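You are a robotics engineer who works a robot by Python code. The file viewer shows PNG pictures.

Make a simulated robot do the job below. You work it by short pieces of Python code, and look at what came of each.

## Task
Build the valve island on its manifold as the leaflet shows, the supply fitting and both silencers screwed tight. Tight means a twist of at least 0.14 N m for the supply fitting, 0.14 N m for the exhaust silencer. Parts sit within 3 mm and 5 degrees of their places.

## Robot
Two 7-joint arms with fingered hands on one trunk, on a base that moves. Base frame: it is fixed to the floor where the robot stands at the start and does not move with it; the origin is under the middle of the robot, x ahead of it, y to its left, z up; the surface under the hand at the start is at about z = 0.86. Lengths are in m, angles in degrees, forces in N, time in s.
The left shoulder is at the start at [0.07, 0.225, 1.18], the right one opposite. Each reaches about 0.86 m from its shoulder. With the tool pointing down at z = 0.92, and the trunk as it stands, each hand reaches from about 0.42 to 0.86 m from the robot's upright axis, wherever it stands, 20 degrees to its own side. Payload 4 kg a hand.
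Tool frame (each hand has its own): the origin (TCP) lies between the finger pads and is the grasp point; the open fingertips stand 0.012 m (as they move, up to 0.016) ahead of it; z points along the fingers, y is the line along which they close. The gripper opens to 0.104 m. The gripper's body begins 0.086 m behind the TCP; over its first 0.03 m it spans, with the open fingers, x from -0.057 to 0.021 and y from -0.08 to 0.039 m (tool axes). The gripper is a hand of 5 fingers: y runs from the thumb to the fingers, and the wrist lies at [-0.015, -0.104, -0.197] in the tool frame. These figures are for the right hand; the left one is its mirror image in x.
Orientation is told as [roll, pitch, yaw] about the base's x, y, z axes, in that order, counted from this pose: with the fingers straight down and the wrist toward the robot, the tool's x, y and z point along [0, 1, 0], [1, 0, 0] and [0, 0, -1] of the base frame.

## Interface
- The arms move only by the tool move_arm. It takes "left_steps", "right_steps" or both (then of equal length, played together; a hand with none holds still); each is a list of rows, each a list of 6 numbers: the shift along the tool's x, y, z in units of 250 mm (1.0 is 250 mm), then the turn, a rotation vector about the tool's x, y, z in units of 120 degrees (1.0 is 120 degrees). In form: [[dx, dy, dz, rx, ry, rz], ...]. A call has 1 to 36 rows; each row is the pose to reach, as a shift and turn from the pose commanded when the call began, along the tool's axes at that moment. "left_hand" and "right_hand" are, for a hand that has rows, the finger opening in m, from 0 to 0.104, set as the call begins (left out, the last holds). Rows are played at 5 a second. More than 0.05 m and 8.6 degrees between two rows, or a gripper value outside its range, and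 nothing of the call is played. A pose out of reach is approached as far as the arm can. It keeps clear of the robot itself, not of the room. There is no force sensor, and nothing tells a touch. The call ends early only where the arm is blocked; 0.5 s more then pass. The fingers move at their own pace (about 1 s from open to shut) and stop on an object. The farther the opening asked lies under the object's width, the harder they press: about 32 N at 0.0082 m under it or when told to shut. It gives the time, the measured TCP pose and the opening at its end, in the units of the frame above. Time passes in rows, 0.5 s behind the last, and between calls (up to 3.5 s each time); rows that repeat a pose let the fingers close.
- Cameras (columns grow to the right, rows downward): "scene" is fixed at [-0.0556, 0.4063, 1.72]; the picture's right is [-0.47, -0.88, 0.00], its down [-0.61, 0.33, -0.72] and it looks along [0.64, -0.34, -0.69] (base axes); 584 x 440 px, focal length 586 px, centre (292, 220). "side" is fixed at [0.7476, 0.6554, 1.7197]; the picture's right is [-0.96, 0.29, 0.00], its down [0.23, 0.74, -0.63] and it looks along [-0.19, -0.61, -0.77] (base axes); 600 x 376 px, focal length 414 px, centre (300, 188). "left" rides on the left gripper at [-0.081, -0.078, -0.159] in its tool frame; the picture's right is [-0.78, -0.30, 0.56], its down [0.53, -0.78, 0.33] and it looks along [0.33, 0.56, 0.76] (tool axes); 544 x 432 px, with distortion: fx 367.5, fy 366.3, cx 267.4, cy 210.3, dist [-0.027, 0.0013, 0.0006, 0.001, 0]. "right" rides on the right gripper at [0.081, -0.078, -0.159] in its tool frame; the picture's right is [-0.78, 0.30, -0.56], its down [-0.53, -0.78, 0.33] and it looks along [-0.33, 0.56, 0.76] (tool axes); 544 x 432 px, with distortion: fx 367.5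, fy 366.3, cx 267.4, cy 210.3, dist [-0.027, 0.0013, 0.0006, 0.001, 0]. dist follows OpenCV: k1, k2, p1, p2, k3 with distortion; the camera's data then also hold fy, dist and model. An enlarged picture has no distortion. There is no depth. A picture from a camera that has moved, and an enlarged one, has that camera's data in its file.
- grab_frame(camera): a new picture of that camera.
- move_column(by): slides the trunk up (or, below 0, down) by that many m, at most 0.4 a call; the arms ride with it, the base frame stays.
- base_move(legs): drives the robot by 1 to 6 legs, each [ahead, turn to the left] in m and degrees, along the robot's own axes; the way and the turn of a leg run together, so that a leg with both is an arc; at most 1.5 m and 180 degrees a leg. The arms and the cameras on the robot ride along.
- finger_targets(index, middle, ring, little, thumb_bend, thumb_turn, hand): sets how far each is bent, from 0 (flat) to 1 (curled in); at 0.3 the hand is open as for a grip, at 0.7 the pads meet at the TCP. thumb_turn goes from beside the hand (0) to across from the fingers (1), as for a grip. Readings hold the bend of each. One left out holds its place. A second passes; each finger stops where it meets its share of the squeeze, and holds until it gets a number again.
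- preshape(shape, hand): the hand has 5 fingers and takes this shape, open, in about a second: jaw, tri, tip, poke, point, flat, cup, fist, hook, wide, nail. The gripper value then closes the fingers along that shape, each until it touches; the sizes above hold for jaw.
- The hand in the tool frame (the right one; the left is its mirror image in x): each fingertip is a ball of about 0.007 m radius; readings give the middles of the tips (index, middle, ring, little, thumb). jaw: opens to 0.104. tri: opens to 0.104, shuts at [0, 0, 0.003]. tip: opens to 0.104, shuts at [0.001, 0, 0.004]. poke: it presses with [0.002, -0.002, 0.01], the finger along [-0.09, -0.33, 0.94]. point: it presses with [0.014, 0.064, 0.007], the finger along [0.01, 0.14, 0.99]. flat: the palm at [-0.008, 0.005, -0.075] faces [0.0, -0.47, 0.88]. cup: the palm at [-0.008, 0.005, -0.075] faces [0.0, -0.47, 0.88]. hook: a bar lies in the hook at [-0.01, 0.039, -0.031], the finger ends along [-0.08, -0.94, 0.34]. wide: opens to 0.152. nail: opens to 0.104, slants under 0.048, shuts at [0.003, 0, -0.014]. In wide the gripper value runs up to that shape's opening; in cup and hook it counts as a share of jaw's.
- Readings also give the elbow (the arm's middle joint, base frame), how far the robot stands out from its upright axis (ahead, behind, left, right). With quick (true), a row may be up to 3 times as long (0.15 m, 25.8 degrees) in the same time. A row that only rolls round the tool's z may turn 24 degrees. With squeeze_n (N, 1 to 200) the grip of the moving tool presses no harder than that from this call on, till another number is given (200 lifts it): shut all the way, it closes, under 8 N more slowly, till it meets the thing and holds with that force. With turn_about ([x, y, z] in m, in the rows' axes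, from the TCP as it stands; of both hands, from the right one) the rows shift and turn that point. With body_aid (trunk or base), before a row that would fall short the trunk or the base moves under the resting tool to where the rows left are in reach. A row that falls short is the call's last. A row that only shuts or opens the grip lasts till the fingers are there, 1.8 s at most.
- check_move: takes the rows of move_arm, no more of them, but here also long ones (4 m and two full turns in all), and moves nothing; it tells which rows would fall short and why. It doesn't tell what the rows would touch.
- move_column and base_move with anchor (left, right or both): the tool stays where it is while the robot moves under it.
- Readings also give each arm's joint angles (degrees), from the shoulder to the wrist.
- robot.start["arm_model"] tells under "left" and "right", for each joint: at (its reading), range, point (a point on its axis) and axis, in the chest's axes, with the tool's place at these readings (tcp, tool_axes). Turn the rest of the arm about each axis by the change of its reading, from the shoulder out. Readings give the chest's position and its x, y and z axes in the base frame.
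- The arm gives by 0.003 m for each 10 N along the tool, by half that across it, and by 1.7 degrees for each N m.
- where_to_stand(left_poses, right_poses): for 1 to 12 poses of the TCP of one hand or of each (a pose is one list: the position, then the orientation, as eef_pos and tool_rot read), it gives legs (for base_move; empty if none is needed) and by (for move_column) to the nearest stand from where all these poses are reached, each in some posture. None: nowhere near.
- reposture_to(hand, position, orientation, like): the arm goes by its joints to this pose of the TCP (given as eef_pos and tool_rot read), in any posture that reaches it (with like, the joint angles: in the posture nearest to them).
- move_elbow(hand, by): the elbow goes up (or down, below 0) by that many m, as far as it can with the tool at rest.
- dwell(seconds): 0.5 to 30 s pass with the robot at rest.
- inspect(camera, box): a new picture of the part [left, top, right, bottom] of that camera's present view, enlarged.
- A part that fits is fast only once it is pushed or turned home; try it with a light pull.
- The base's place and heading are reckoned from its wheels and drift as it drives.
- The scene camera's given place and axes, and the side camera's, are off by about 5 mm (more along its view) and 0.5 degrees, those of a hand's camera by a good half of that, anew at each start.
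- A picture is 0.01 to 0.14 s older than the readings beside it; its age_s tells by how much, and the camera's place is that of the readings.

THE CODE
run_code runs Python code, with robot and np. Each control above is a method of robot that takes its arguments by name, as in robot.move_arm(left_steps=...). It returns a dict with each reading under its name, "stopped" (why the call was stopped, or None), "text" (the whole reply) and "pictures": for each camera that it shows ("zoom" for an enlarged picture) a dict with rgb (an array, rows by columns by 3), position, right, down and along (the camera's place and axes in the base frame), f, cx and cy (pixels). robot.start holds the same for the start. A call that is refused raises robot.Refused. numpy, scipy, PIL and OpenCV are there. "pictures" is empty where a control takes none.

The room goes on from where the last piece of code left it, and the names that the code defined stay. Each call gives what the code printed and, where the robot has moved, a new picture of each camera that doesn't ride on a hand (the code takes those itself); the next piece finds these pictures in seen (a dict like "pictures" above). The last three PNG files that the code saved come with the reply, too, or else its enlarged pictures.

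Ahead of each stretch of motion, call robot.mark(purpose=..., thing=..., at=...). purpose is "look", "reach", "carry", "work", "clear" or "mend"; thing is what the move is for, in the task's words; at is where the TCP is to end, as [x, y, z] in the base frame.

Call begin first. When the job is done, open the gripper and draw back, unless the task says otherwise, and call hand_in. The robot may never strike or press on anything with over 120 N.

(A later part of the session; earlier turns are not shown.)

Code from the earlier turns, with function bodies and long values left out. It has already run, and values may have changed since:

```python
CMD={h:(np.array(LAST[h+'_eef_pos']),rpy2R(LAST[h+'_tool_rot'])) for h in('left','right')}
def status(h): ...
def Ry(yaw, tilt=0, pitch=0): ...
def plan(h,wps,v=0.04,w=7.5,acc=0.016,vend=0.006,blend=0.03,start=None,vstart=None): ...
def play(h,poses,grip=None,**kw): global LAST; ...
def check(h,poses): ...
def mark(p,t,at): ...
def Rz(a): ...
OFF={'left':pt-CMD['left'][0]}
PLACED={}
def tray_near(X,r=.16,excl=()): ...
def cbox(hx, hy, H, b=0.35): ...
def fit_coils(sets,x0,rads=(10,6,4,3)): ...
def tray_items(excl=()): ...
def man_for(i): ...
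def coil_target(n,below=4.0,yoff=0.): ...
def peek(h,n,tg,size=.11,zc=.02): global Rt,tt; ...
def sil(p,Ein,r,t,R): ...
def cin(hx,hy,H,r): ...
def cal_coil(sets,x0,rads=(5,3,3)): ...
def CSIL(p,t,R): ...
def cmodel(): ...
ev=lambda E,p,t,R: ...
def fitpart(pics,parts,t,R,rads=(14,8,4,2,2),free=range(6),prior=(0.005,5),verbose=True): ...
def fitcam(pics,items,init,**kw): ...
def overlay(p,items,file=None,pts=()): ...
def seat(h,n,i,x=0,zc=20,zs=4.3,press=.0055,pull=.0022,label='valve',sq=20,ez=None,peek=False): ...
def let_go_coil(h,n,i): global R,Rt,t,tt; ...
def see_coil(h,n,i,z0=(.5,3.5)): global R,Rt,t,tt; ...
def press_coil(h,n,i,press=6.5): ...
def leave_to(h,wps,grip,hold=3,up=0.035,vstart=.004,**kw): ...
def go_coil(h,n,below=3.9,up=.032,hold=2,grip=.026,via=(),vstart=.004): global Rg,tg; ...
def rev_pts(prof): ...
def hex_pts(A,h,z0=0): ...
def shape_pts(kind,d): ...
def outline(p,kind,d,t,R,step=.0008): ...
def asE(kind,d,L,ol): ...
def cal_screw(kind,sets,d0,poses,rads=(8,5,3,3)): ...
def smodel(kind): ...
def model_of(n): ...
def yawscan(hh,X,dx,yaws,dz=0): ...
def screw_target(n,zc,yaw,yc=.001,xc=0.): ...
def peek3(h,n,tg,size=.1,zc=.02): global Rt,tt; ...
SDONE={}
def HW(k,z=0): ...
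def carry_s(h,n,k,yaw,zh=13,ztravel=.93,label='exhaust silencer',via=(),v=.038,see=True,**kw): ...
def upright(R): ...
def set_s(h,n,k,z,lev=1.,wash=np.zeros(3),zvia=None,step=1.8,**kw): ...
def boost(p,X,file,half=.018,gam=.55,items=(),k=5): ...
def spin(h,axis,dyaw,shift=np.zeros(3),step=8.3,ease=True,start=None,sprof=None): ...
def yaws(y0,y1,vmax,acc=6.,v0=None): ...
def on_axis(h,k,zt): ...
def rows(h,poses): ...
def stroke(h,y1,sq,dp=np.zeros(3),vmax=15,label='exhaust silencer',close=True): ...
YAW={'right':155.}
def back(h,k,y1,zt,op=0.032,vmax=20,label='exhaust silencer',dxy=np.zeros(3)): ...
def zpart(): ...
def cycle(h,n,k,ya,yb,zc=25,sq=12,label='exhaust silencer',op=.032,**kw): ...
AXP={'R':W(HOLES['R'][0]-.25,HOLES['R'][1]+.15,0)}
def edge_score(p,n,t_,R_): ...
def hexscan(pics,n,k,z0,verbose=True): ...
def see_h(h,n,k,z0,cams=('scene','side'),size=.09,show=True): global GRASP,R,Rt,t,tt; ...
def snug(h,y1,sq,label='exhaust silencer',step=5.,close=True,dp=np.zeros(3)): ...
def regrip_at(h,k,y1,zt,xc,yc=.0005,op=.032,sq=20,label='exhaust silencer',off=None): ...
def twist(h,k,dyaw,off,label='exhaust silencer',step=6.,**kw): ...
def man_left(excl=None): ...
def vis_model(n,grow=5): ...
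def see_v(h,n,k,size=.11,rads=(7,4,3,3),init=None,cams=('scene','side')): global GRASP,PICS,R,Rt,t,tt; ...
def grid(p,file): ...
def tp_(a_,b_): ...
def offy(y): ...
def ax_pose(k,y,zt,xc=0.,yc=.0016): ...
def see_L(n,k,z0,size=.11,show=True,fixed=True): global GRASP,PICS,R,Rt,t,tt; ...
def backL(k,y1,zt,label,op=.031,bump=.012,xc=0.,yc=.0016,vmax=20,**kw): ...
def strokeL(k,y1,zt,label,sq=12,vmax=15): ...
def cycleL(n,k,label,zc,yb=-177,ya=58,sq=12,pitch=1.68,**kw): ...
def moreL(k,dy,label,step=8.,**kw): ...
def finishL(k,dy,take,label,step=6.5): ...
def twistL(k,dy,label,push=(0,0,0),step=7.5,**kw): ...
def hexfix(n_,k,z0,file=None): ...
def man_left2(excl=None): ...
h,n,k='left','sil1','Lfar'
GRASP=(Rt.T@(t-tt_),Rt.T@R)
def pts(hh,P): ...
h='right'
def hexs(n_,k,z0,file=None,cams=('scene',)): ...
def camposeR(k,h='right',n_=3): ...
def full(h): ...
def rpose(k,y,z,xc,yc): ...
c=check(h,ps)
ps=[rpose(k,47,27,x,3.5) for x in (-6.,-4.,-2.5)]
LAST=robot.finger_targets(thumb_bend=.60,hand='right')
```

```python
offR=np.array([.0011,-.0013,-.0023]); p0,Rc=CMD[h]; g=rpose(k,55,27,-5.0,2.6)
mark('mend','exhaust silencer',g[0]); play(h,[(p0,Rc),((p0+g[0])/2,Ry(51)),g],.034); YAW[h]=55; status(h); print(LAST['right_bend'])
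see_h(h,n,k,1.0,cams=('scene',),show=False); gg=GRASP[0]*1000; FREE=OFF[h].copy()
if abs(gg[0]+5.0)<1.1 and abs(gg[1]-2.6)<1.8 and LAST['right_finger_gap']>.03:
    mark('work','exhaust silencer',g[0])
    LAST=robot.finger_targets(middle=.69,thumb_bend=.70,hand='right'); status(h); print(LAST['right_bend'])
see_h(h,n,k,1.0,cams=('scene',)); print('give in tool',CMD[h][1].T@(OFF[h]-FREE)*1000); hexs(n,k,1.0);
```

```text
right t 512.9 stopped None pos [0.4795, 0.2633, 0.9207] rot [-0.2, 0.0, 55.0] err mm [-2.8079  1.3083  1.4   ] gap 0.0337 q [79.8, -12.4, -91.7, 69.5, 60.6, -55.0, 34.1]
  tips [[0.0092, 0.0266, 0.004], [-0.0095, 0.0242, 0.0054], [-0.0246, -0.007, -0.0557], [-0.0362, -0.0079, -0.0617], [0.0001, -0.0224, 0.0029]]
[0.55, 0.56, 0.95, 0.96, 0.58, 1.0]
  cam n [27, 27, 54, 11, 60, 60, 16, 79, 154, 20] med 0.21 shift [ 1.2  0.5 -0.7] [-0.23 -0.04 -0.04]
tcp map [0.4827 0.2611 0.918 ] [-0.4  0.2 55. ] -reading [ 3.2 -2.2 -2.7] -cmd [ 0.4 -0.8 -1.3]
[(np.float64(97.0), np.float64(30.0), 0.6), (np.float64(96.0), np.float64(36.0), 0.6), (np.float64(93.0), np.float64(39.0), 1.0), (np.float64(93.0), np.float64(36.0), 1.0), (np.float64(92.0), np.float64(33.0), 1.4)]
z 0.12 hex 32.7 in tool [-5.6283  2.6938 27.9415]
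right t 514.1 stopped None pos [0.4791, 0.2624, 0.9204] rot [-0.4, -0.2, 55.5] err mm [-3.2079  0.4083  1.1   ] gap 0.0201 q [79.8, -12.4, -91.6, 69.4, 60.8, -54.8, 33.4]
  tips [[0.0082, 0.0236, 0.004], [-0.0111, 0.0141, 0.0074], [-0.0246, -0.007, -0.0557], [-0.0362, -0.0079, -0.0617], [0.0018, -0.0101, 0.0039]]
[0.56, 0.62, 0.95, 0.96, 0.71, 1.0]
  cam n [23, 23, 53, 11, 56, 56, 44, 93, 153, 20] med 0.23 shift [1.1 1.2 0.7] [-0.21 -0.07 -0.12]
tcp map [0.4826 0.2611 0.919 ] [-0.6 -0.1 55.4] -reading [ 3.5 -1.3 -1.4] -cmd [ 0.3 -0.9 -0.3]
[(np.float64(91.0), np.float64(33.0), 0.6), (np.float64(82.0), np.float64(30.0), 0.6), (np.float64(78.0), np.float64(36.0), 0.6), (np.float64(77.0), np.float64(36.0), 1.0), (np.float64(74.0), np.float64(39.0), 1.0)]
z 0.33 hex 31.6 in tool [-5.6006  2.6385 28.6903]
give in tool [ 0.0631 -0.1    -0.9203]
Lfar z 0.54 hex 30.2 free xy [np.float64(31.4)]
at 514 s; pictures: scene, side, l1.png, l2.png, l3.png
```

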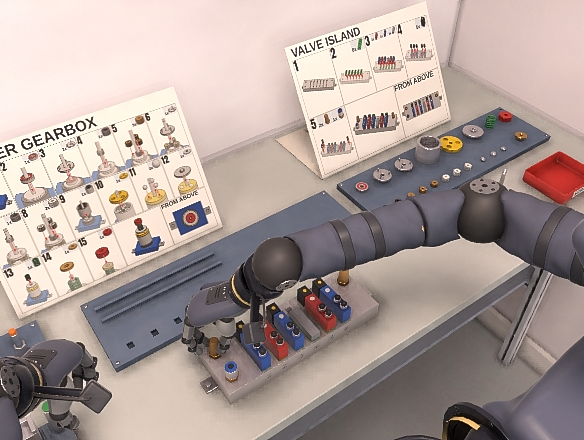

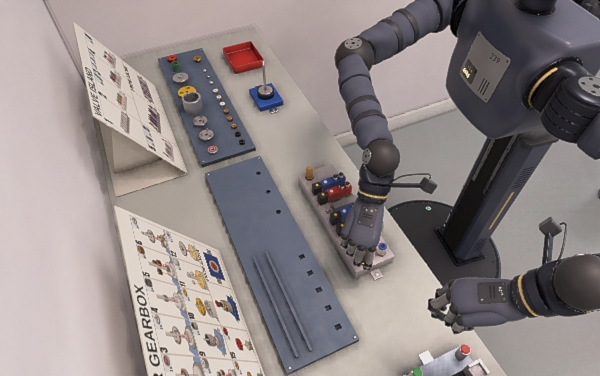

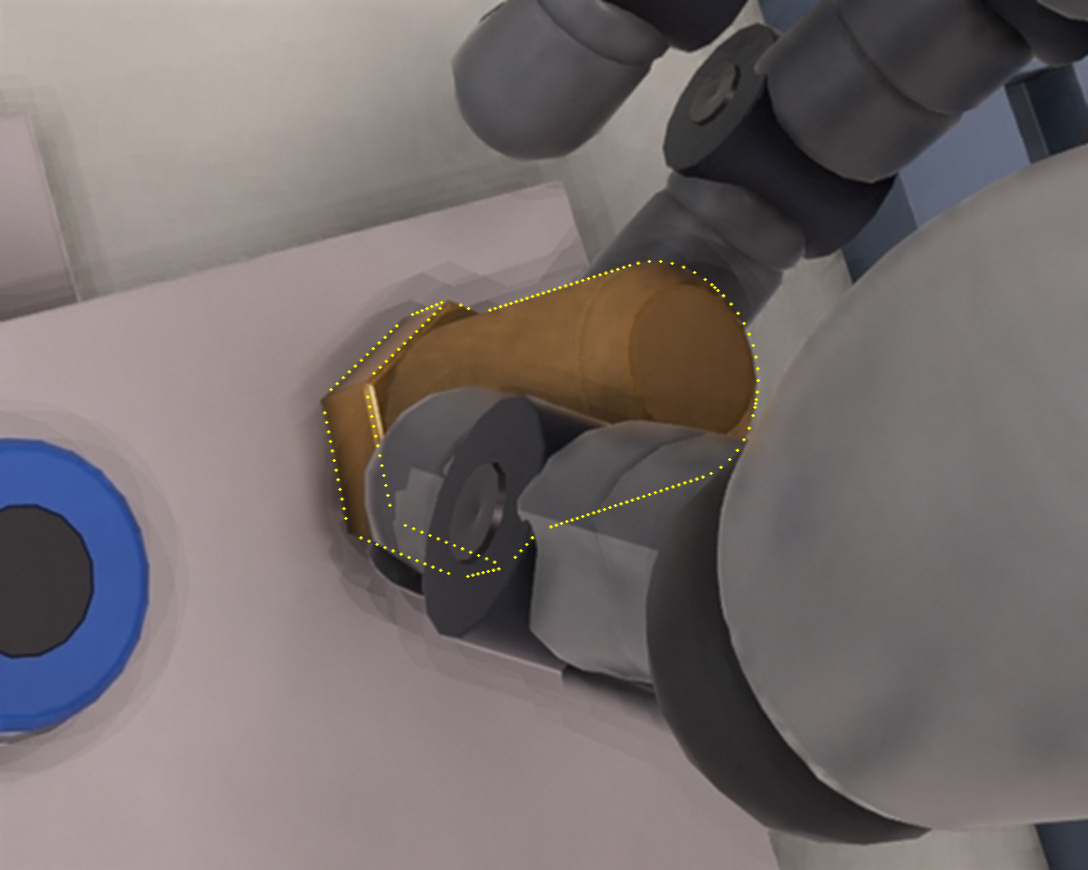

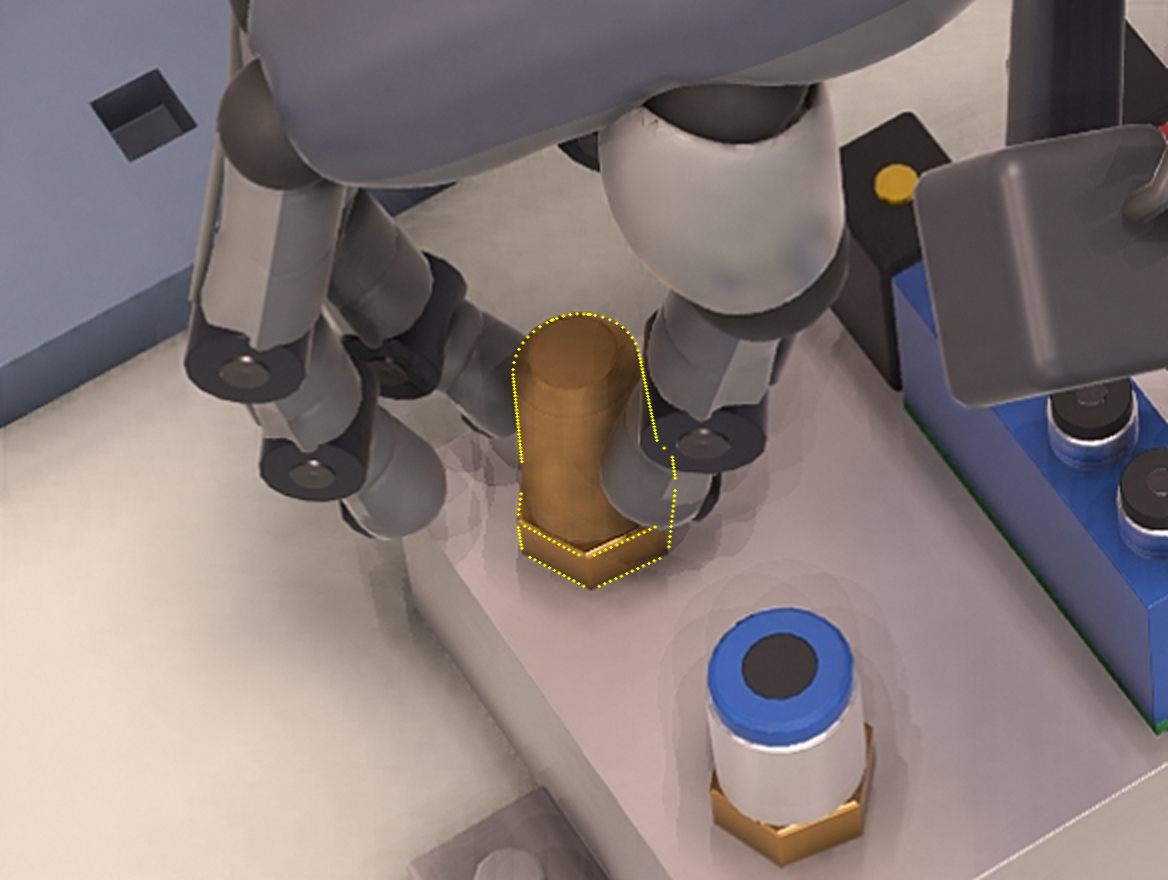

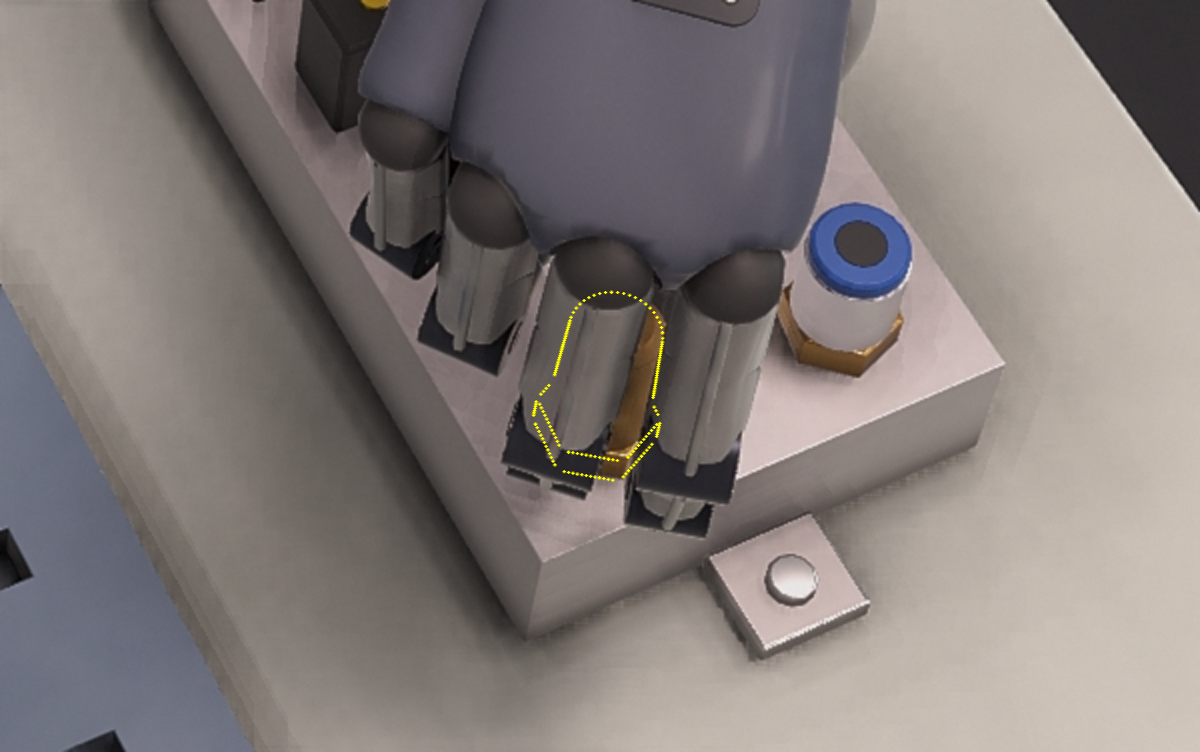

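```python
A0=camposeR(k,n_=1)
LAST=robot.finger_targets(middle=.75,hand='right'); status(h); print(LAST['right_bend'])
see_h(h,n,k,1.0,cams=('scene',)); print('give in tool',CMD[h][1].T@(OFF[h]-FREE)*1000); hexs(n,k,1.0); A1=camposeR(k,n_=1)
```

```text
[482.606 261.135 919.03   -0.628  -0.029  55.433] sd [0. 0. 0. 0. 0. 0.]
right t 515.1 stopped None pos [0.4802, 0.2635, 0.9213] rot [-0.3, -0.1, 55.5] err mm [-2.1079  1.5083  2.    ] gap 0.0202 q [79.7, -12.5, -91.7, 69.4, 60.8, -54.8, 33.6]
  tips [[0.0082, 0.0236, 0.004], [-0.0117, 0.0154, 0.006], [-0.0246, -0.007, -0.0557], [-0.0362, -0.0079, -0.0617], [-0.0011, -0.0102, 0.003]]
[0.56, 0.62, 0.95, 0.96, 0.68, 1.0]
  cam n [27, 27, 52, 11, 61, 61, 37, 92, 152, 20] med 0.19 shift [-2.1  0.3 -1.5] [-0.27 -0.04 -0.13]
tcp map [0.4808 0.2617 0.9179] [-0.5  0.1 55.4] -reading [ 0.6 -1.8 -3.4] -cmd [-1.5 -0.3 -1.4]
[(np.float64(91.0), np.float64(33.0), 0.6), (np.float64(87.0), np.float64(30.0), 0.6), (np.float64(81.0), np.float64(30.0), 1.4), (np.float64(81.0), np.float64(27.0), 1.0), (np.float64(78.0), np.float64(27.0), 1.4)]
z 0.28 hex 31.7 in tool [-7.4611  3.2878 27.6606]
give in tool [ 1.8643 -0.6809  0.1491]
Lfar z 0.59 hex 30.2 free xy [np.float64(32.1)]
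[480.807 261.682 917.961  -0.533   0.134  55.41 ] sd [0. 0. 0. 0. 0. 0.]
at 515 s; pictures: scene, side, l1.png, l2.png, l3.png
```

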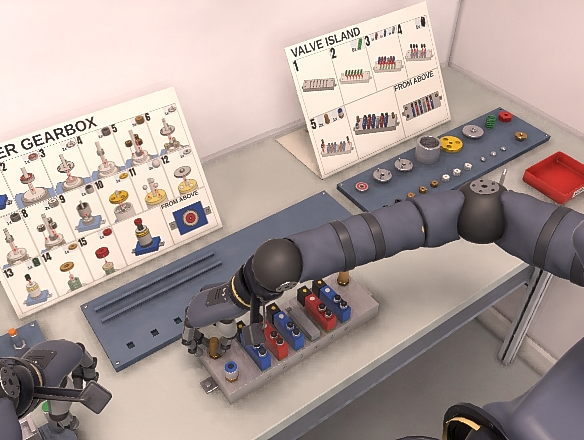

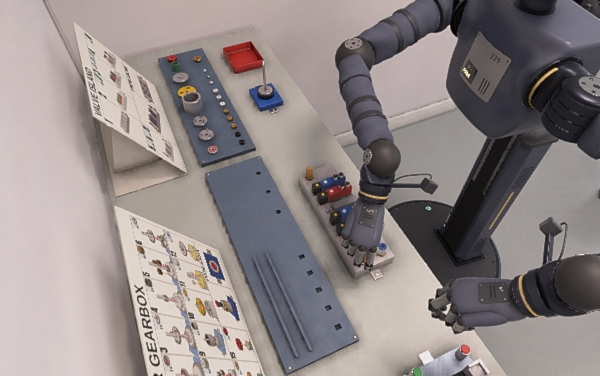

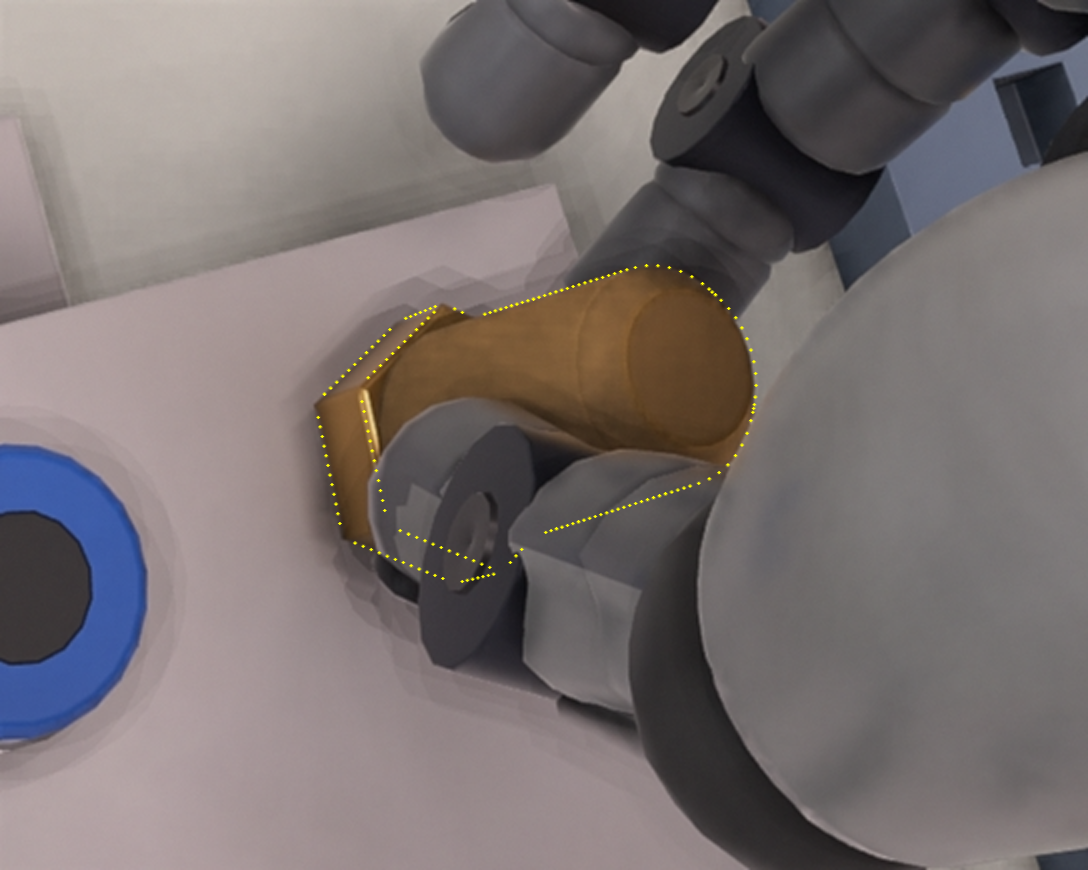

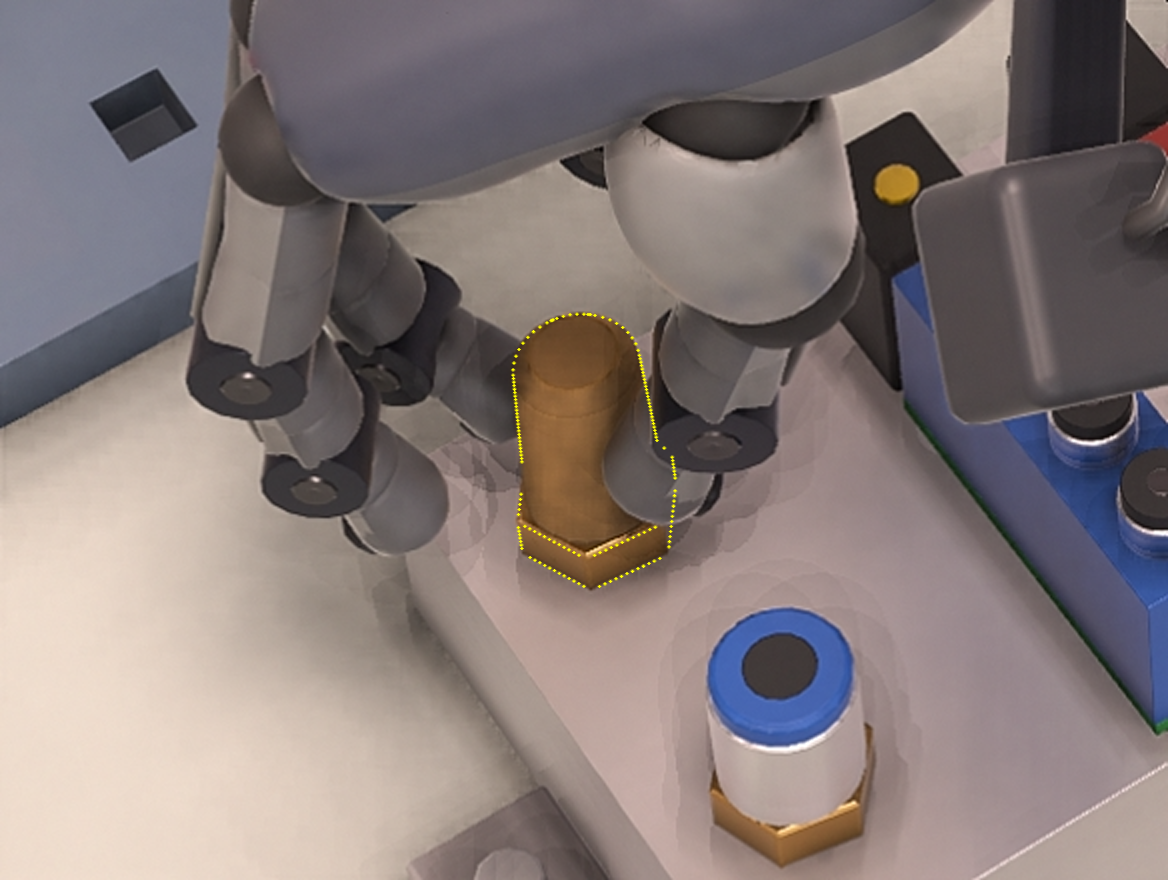

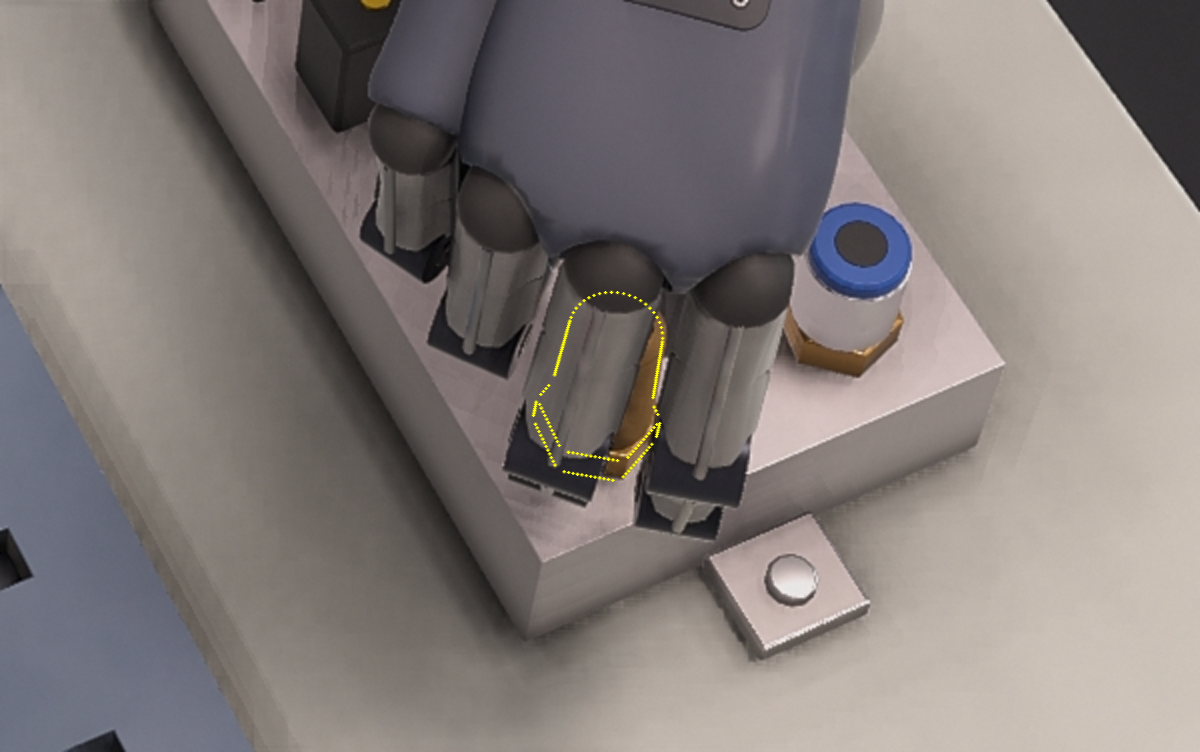

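```python
ps=[rpose(k,y,27,x,2.6) for y,x in [(50,-5.2),(45,-5.5),(39,-6.)]]; c=check(h,ps); assert c.startswith('every row'),c
mark('work','exhaust silencer',ps[-1][0]); play(h,ps); YAW[h]=39; status(h); print(LAST['right_bend'])
see_h(h,n,k,1.0,cams=('scene',)); hexs(n,k,1.0); A2=camposeR(k,n_=1)
```

```text
right t 516.2 stopped None pos [0.4801, 0.2676, 0.9204] rot [0.0, -0.2, 39.4] err mm [-1.9985  3.3197  1.1   ] gap 0.024 q [80.3, -15.4, -92.4, 70.1, 51.7, -62.7, 54.5]
  tips [[0.0082, 0.0236, 0.004], [-0.0118, 0.0141, 0.0061], [-0.0246, -0.007, -0.0557], [-0.0362, -0.0079, -0.0617], [-0.0049, -0.012, 0.0045]]
[0.57, 0.63, 0.95, 0.96, 0.71, 1.0]
  cam n [16, 16, 30, 47, 15, 47, 47, 22, 64, 147, 20] med 0.25 shift [-0.5  0.4  0.9] [-0.24 -0.14  0.07]
tcp map [0.4817 0.266  0.9189] [-0.3 -0.2 39.5] -reading [ 1.6 -1.6 -1.5] -cmd [-0.4  1.7 -0.4]
[(np.float64(101.0), np.float64(33.0), 0.6), (np.float64(97.0), np.float64(30.0), 0.6), (np.float64(91.0), np.float64(24.0), 1.4), (np.float64(89.0), np.float64(27.0), 1.4), (np.float64(86.0), np.float64(27.0), 1.0)]
z 0.35 hex 31.9 in tool [-9.1565  1.7263 28.6417]
Lfar z 0.51 hex 30.6 free xy [np.float64(32.1)]
[481.665 266.018 918.988  -0.304  -0.135  39.491] sd [0. 0. 0. 0. 0. 0.]
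at 516 s; pictures: scene, side, l1.png, l2.png, l3.png
```

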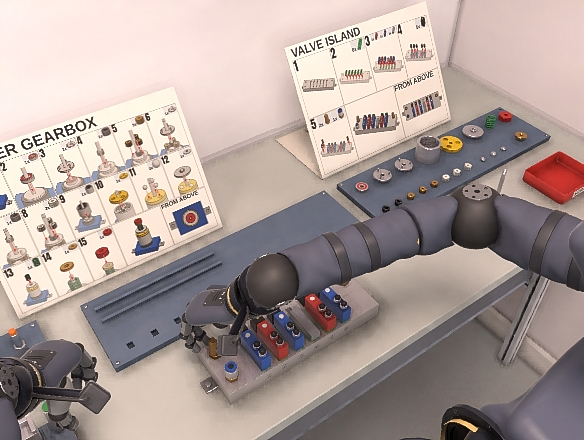

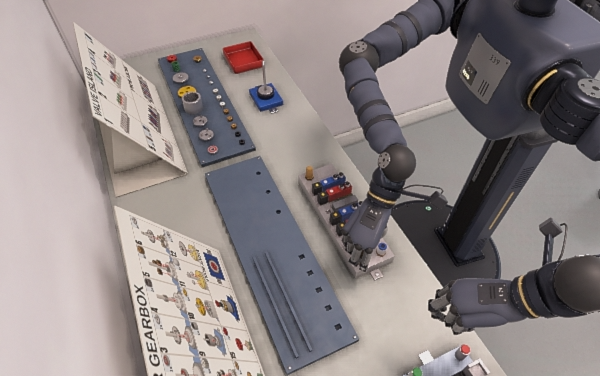

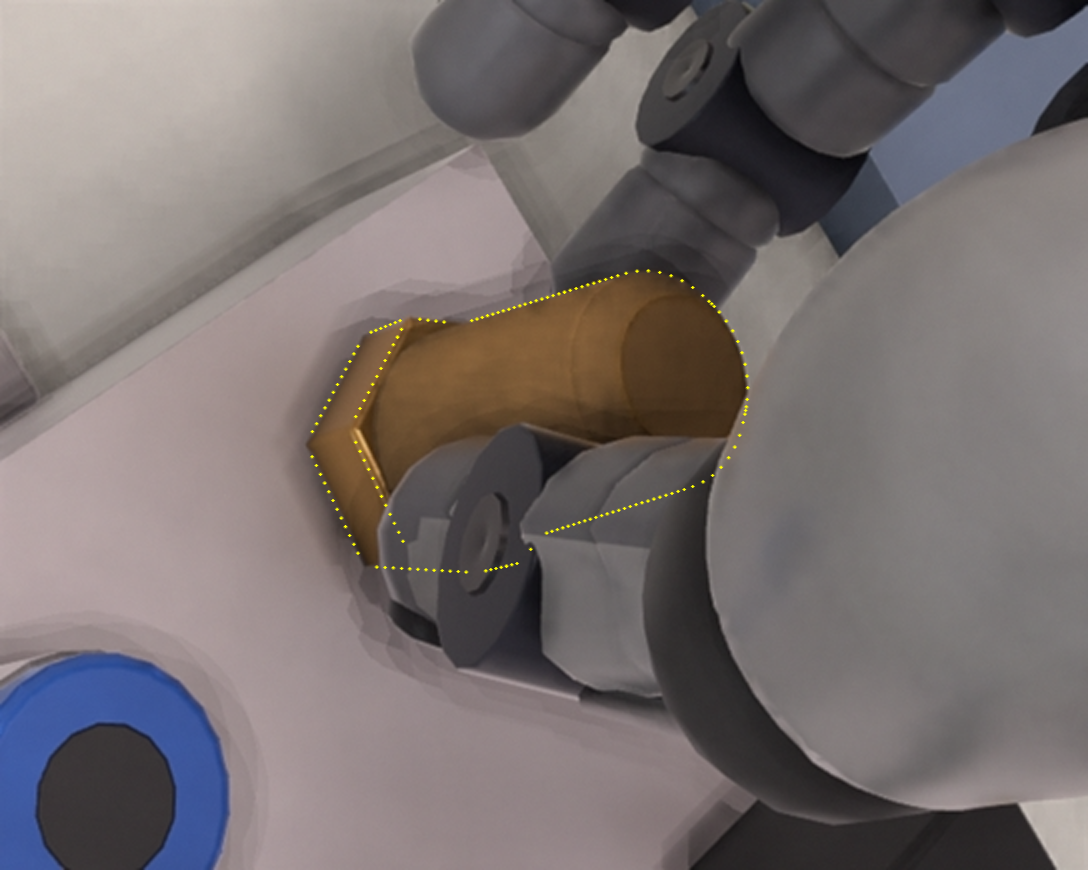

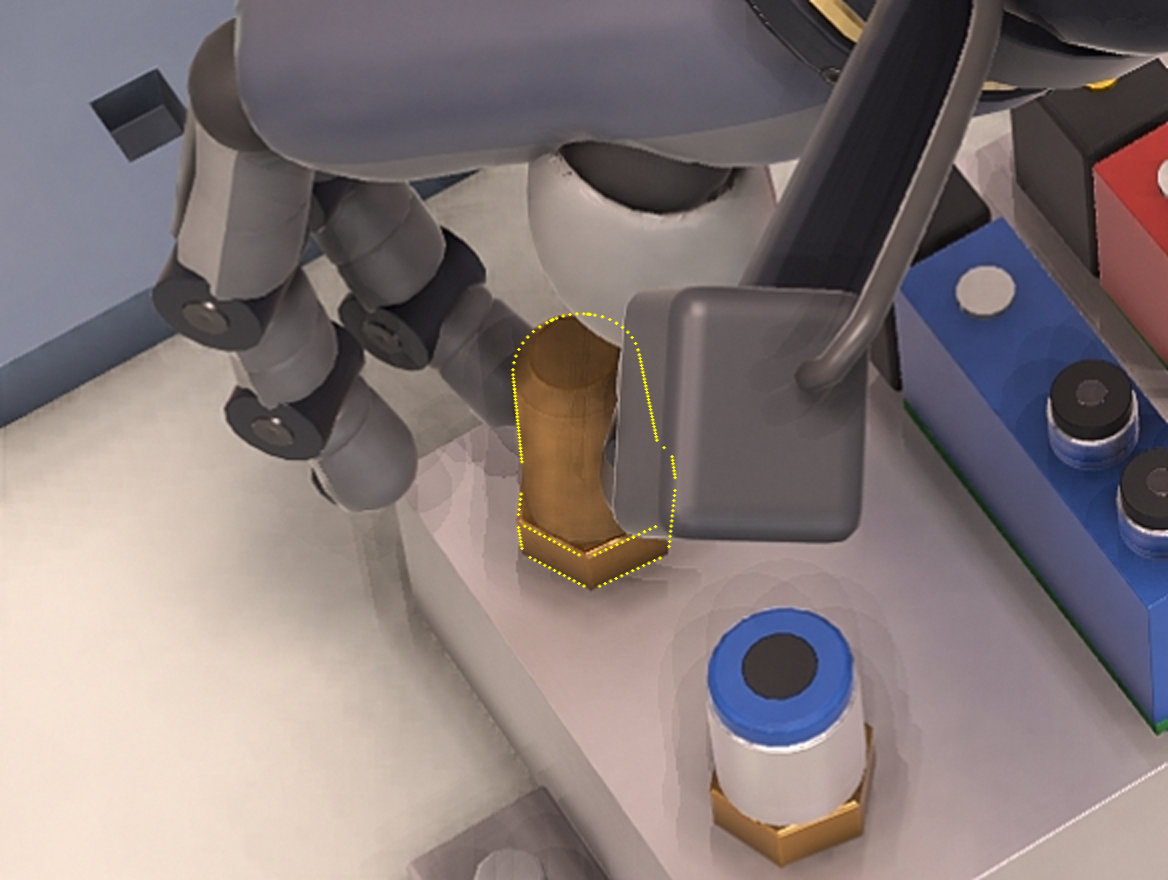

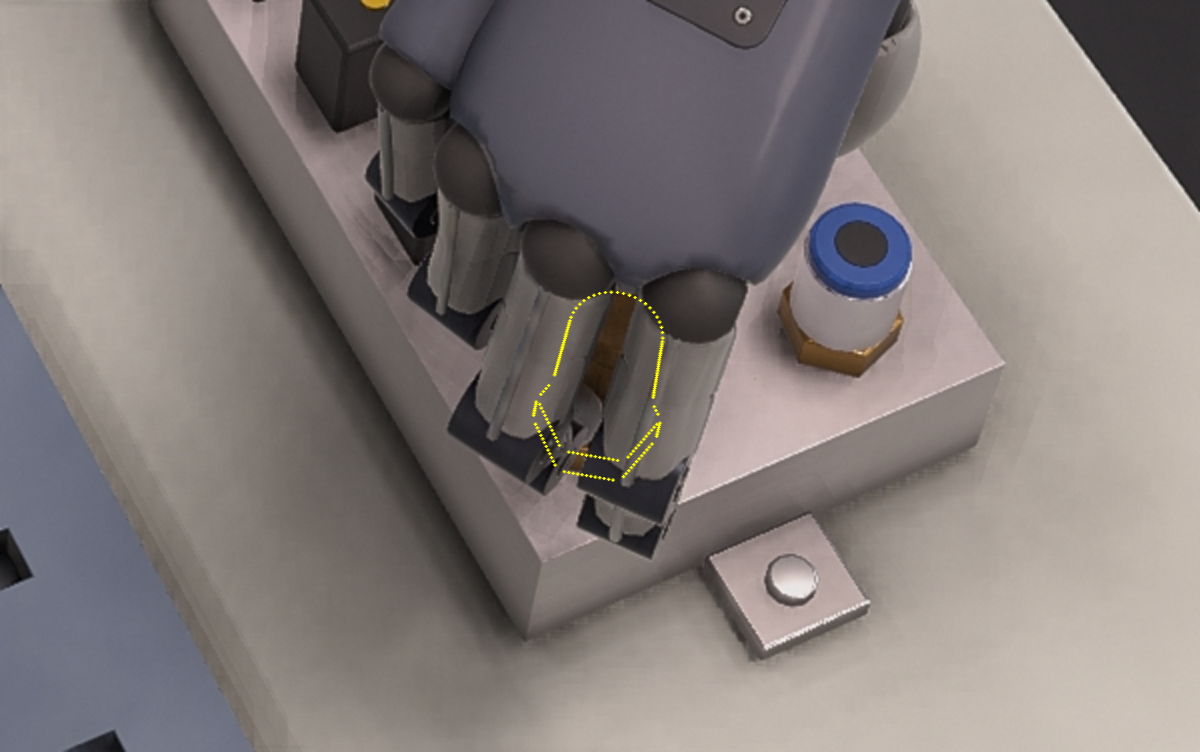

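```python
SDONE['Lfar']='sil1'; p0,Rc=CMD[h]; offR=np.array([.0009,-.0010,-.002]); k='Lnear'; n='fit'
g=rpose(k,58,23.5,-5.3,2.6)
ps=[(p0,Rc),(p0,Rc)]+plan(h,[(p0+[0,0,.036],Ry(43)),(np.array([g[0][0],g[0][1],p0[2]+.036]),Ry(57)),g],v=.02,blend=.012)
print(len(ps),[tuple(np.round((p_-p0)*1000).astype(int)) for p_,_ in ps]); c=check(h,ps); assert c.startswith('every row'),c
mark('reach','supply fitting',g[0]); play(h,ps,.036); YAW[h]=58; status(h); print(LAST['right_bend'])
see_h(h,n,k,.7,cams=('scene',)); FREE=OFF[h].copy(); hexs(n,k,.7); hexs('sil1','Lfar',.7); A0=camposeR(k,n_=1)
```

```text
10 [(np.int64(0), np.int64(0), np.int64(0)), (np.int64(0), np.int64(0), np.int64(0)), (np.int64(0), np.int64(0), np.int64(13)), (np.int64(-1), np.int64(0), np.int64(30)), (np.int64(-13), np.int64(-2), np.int64(36)), (np.int64(-30), np.int64(-6), np.int64(36)), (np.int64(-47), np.int64(-9), np.int64(35)), (np.int64(-52), np.int64(-9), np.int64(22)), (np.int64(-52), np.int64(-9), np.int64(5)), (np.int64(-52), np.int64(-9), np.int64(-4))]
right t 519.4 stopped None pos [0.4297, 0.2572, 0.9151] rot [-0.1, 0.2, 58.1] err mm [-0.83    2.3668 -0.4   ] gap 0.0368 q [79.2, -9.7, -92.4, 81.2, 56.6, -58.0, 40.2]
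  tips [[0.009, 0.0247, 0.0034], [-0.0089, 0.0257, 0.0037], [-0.0246, -0.007, -0.0557], [-0.0362, -0.0079, -0.0617], [-0.0008, -0.0258, 0.003]]
[0.56, 0.56, 0.95, 0.96, 0.55, 1.0]
Traceback (most recent call last):
  File "code235", line 7, in <module>
    see_h(h,n,k,.7,cams=('scene',)); FREE=OFF[h].copy(); hexs(n,k,.7); hexs('sil1','Lfar',.7); A0=camposeR(k,n_=1)
    ~~~~~^^^^^^^^^^^^^^^^^^^^^^^^^^
  File "code149", line 17, in see_h
    X=HW(k,18); a,c_,tt,Rt=look(h,X,man_all(k),size); s_=around('a_s','side',X,size); pics=[a]+[{'scene':c_,'side':s_}[c] for c in cams]
                                    ~~~~~~~^^^
  File "code199", line 6, in man_left2
    return it+[(E,kk)+PLACED[k] for k,n_ in SDONE.items() if k!='R' for E,kk in model_of(n_)]
                      ~~~~~~^^^
KeyError: 'Lfar'
at 519 s; pictures: scene, side
```

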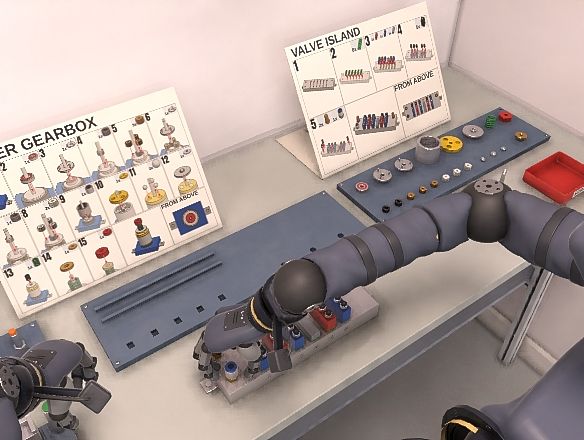

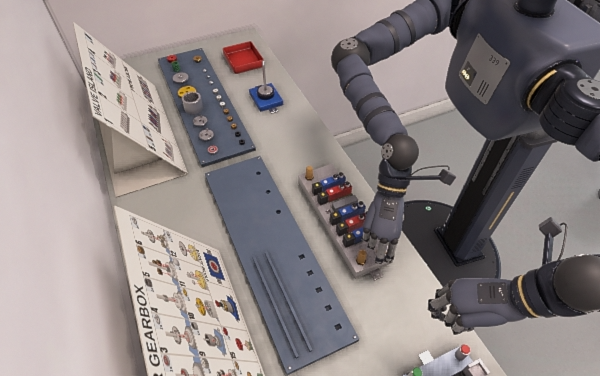

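```python
PLACED['Lfar']=(AXP['Lfar']+[0,0,.0005],Rz(32.3)); SD_=SDONE.pop('Lnear')
see_h(h,n,k,.7,cams=('scene',)); FREE=OFF[h].copy(); hexs(n,k,.7); A0=camposeR(k,n_=1)
```

```text
cam n [38, 38, 62, 41, 41, 53] med 0.27 shift [-0.4 -1.3  1.1] [-0.14 -0.13  0.07]
tcp map [0.4312 0.254  0.9141] [-0.3  0.2 58.2] -reading [ 1.5 -3.2 -1. ] -cmd [ 0.7 -0.8 -1.4]
[(np.float64(114.0), np.float64(27.0), 0.3), (np.float64(104.0), np.float64(24.0), 0.3), (np.float64(104.0), np.float64(30.0), 0.3), (np.float64(99.0), np.float64(21.0), 0.7), (np.float64(98.0), np.float64(27.0), 0.7)]
z 0.39 hex 26.9 in tool [-5.4735  2.6603 23.686 ]
Lnear z 0.46 hex 26.8 free xy [np.float64(27.0)]
[431.98  254.096 913.589  -0.098   0.274  58.178] sd [0. 0. 0. 0. 0. 0.]
at 519 s; pictures: l1.png, l2.png, l3.png
```

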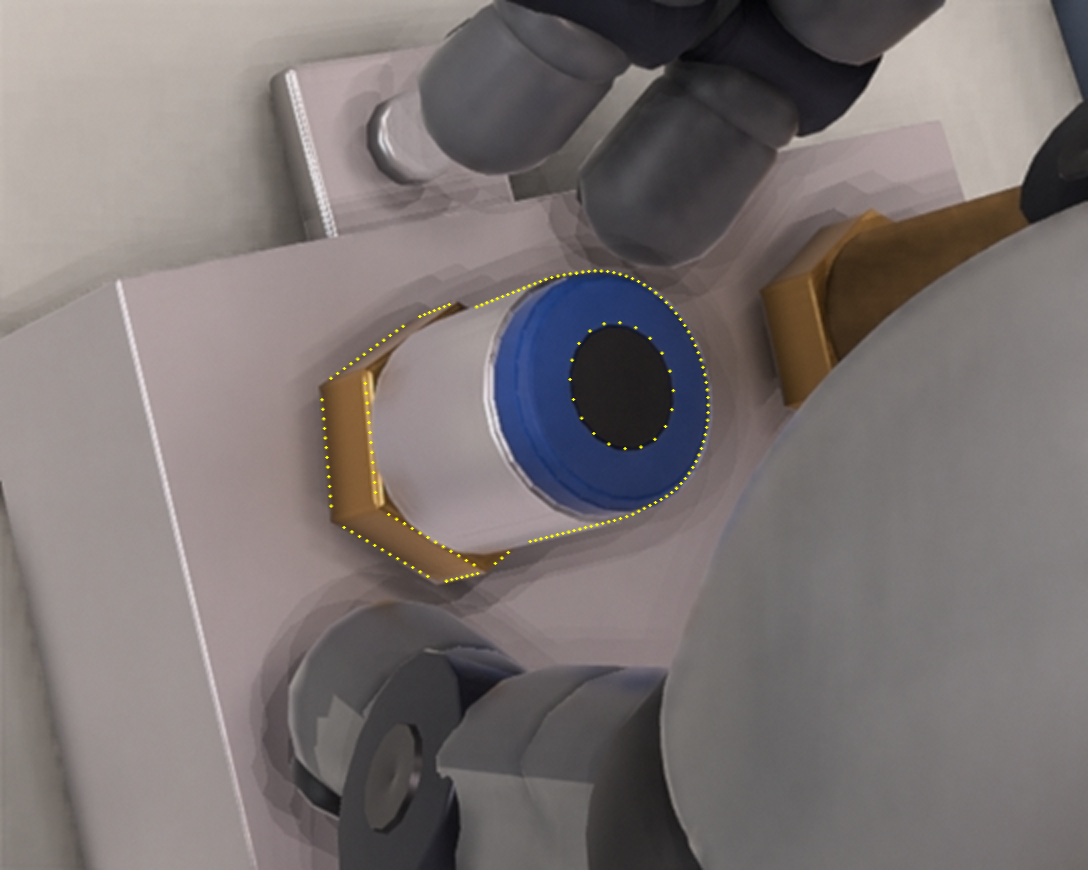

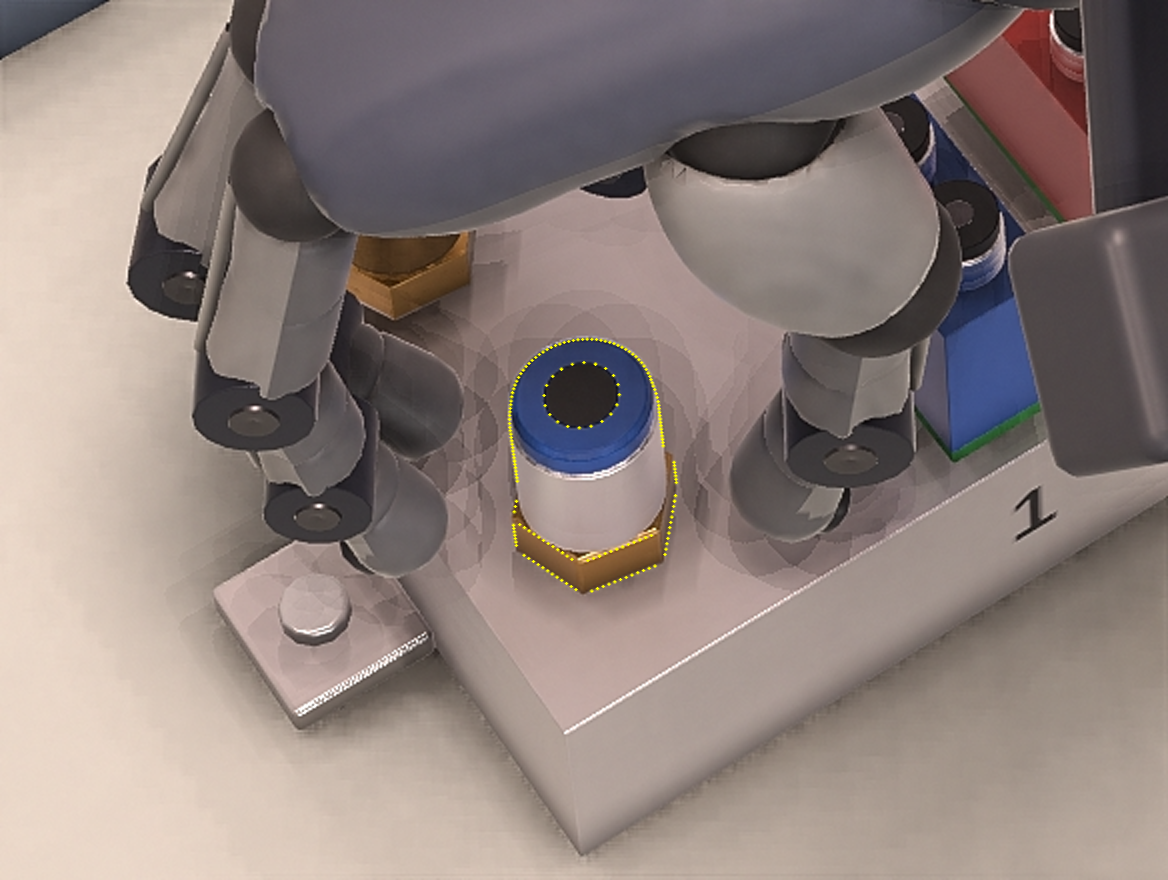

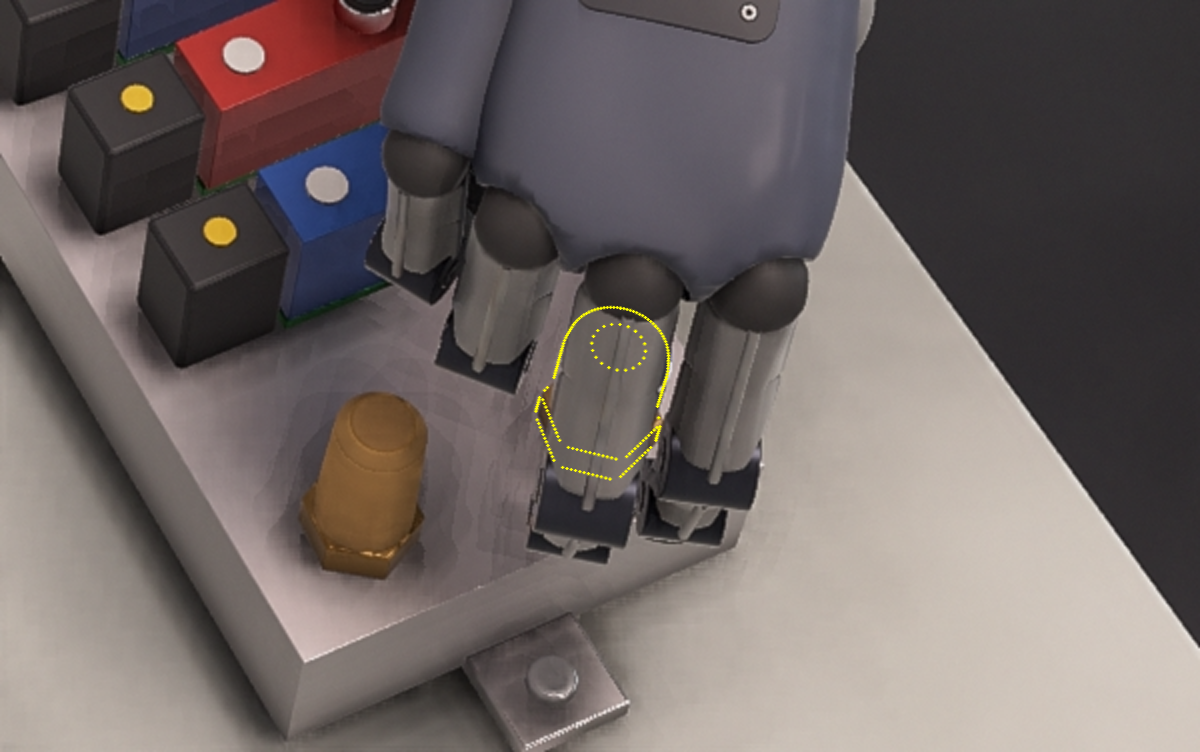

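```python
mark('work','supply fitting',CMD[h][0])
LAST=robot.finger_targets(middle=.69,thumb_bend=.70,hand='right'); status(h); print(LAST['right_bend'])
see_h(h,n,k,.7,cams=('scene',)); print('give in tool',CMD[h][1].T@(OFF[h]-FREE)*1000); hexs(n,k,.7); A1=camposeR(k,n_=1); print('loaded-free',np.round(A1-A0,2))
```

```text
right t 520.7 stopped None pos [0.4288, 0.2559, 0.9163] rot [-0.4, 0.1, 58.3] err mm [-1.73    1.0668  0.8   ] gap 0.022 q [79.2, -9.6, -92.4, 81.5, 56.5, -58.0, 40.2]
  tips [[0.009, 0.0247, 0.0034], [-0.0114, 0.0156, 0.0068], [-0.0246, -0.007, -0.0557], [-0.0362, -0.0079, -0.0617], [0.0, -0.0115, 0.004]]
[0.56, 0.62, 0.95, 0.96, 0.69, 1.0]
  cam n [39, 39, 71, 45, 45, 55] med 0.3 shift [ 1.  -0.  -0.7] [-0.01  0.03  0.  ]
tcp map [0.4316 0.2536 0.9139] [-0.4  0.1 58.3] -reading [ 2.8 -2.3 -2.4] -cmd [ 1.  -1.3 -1.6]
[(np.float64(84.0), np.float64(24.0), 0.7), (np.float64(82.0), np.float64(24.0), 0.3), (np.float64(81.0), np.float64(27.0), 0.7), (np.float64(78.0), np.float64(27.0), 0.3), (np.float64(78.0), np.float64(21.0), 0.7)]
z 0.67 hex 26.5 in tool [-4.8977  2.7845 23.214 ]
give in tool [-0.548  -0.1867  0.2036]
Lnear z 0.45 hex 26.4 free xy [np.float64(26.6)]
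[431.615 253.536 913.834  -0.281   0.141  58.286] sd [0. 0. 0. 0. 0. 0.]
loaded-free [-0.36 -0.56  0.24 -0.18 -0.13  0.11]
at 521 s; pictures: scene, side, l1.png, l2.png, l3.png
```

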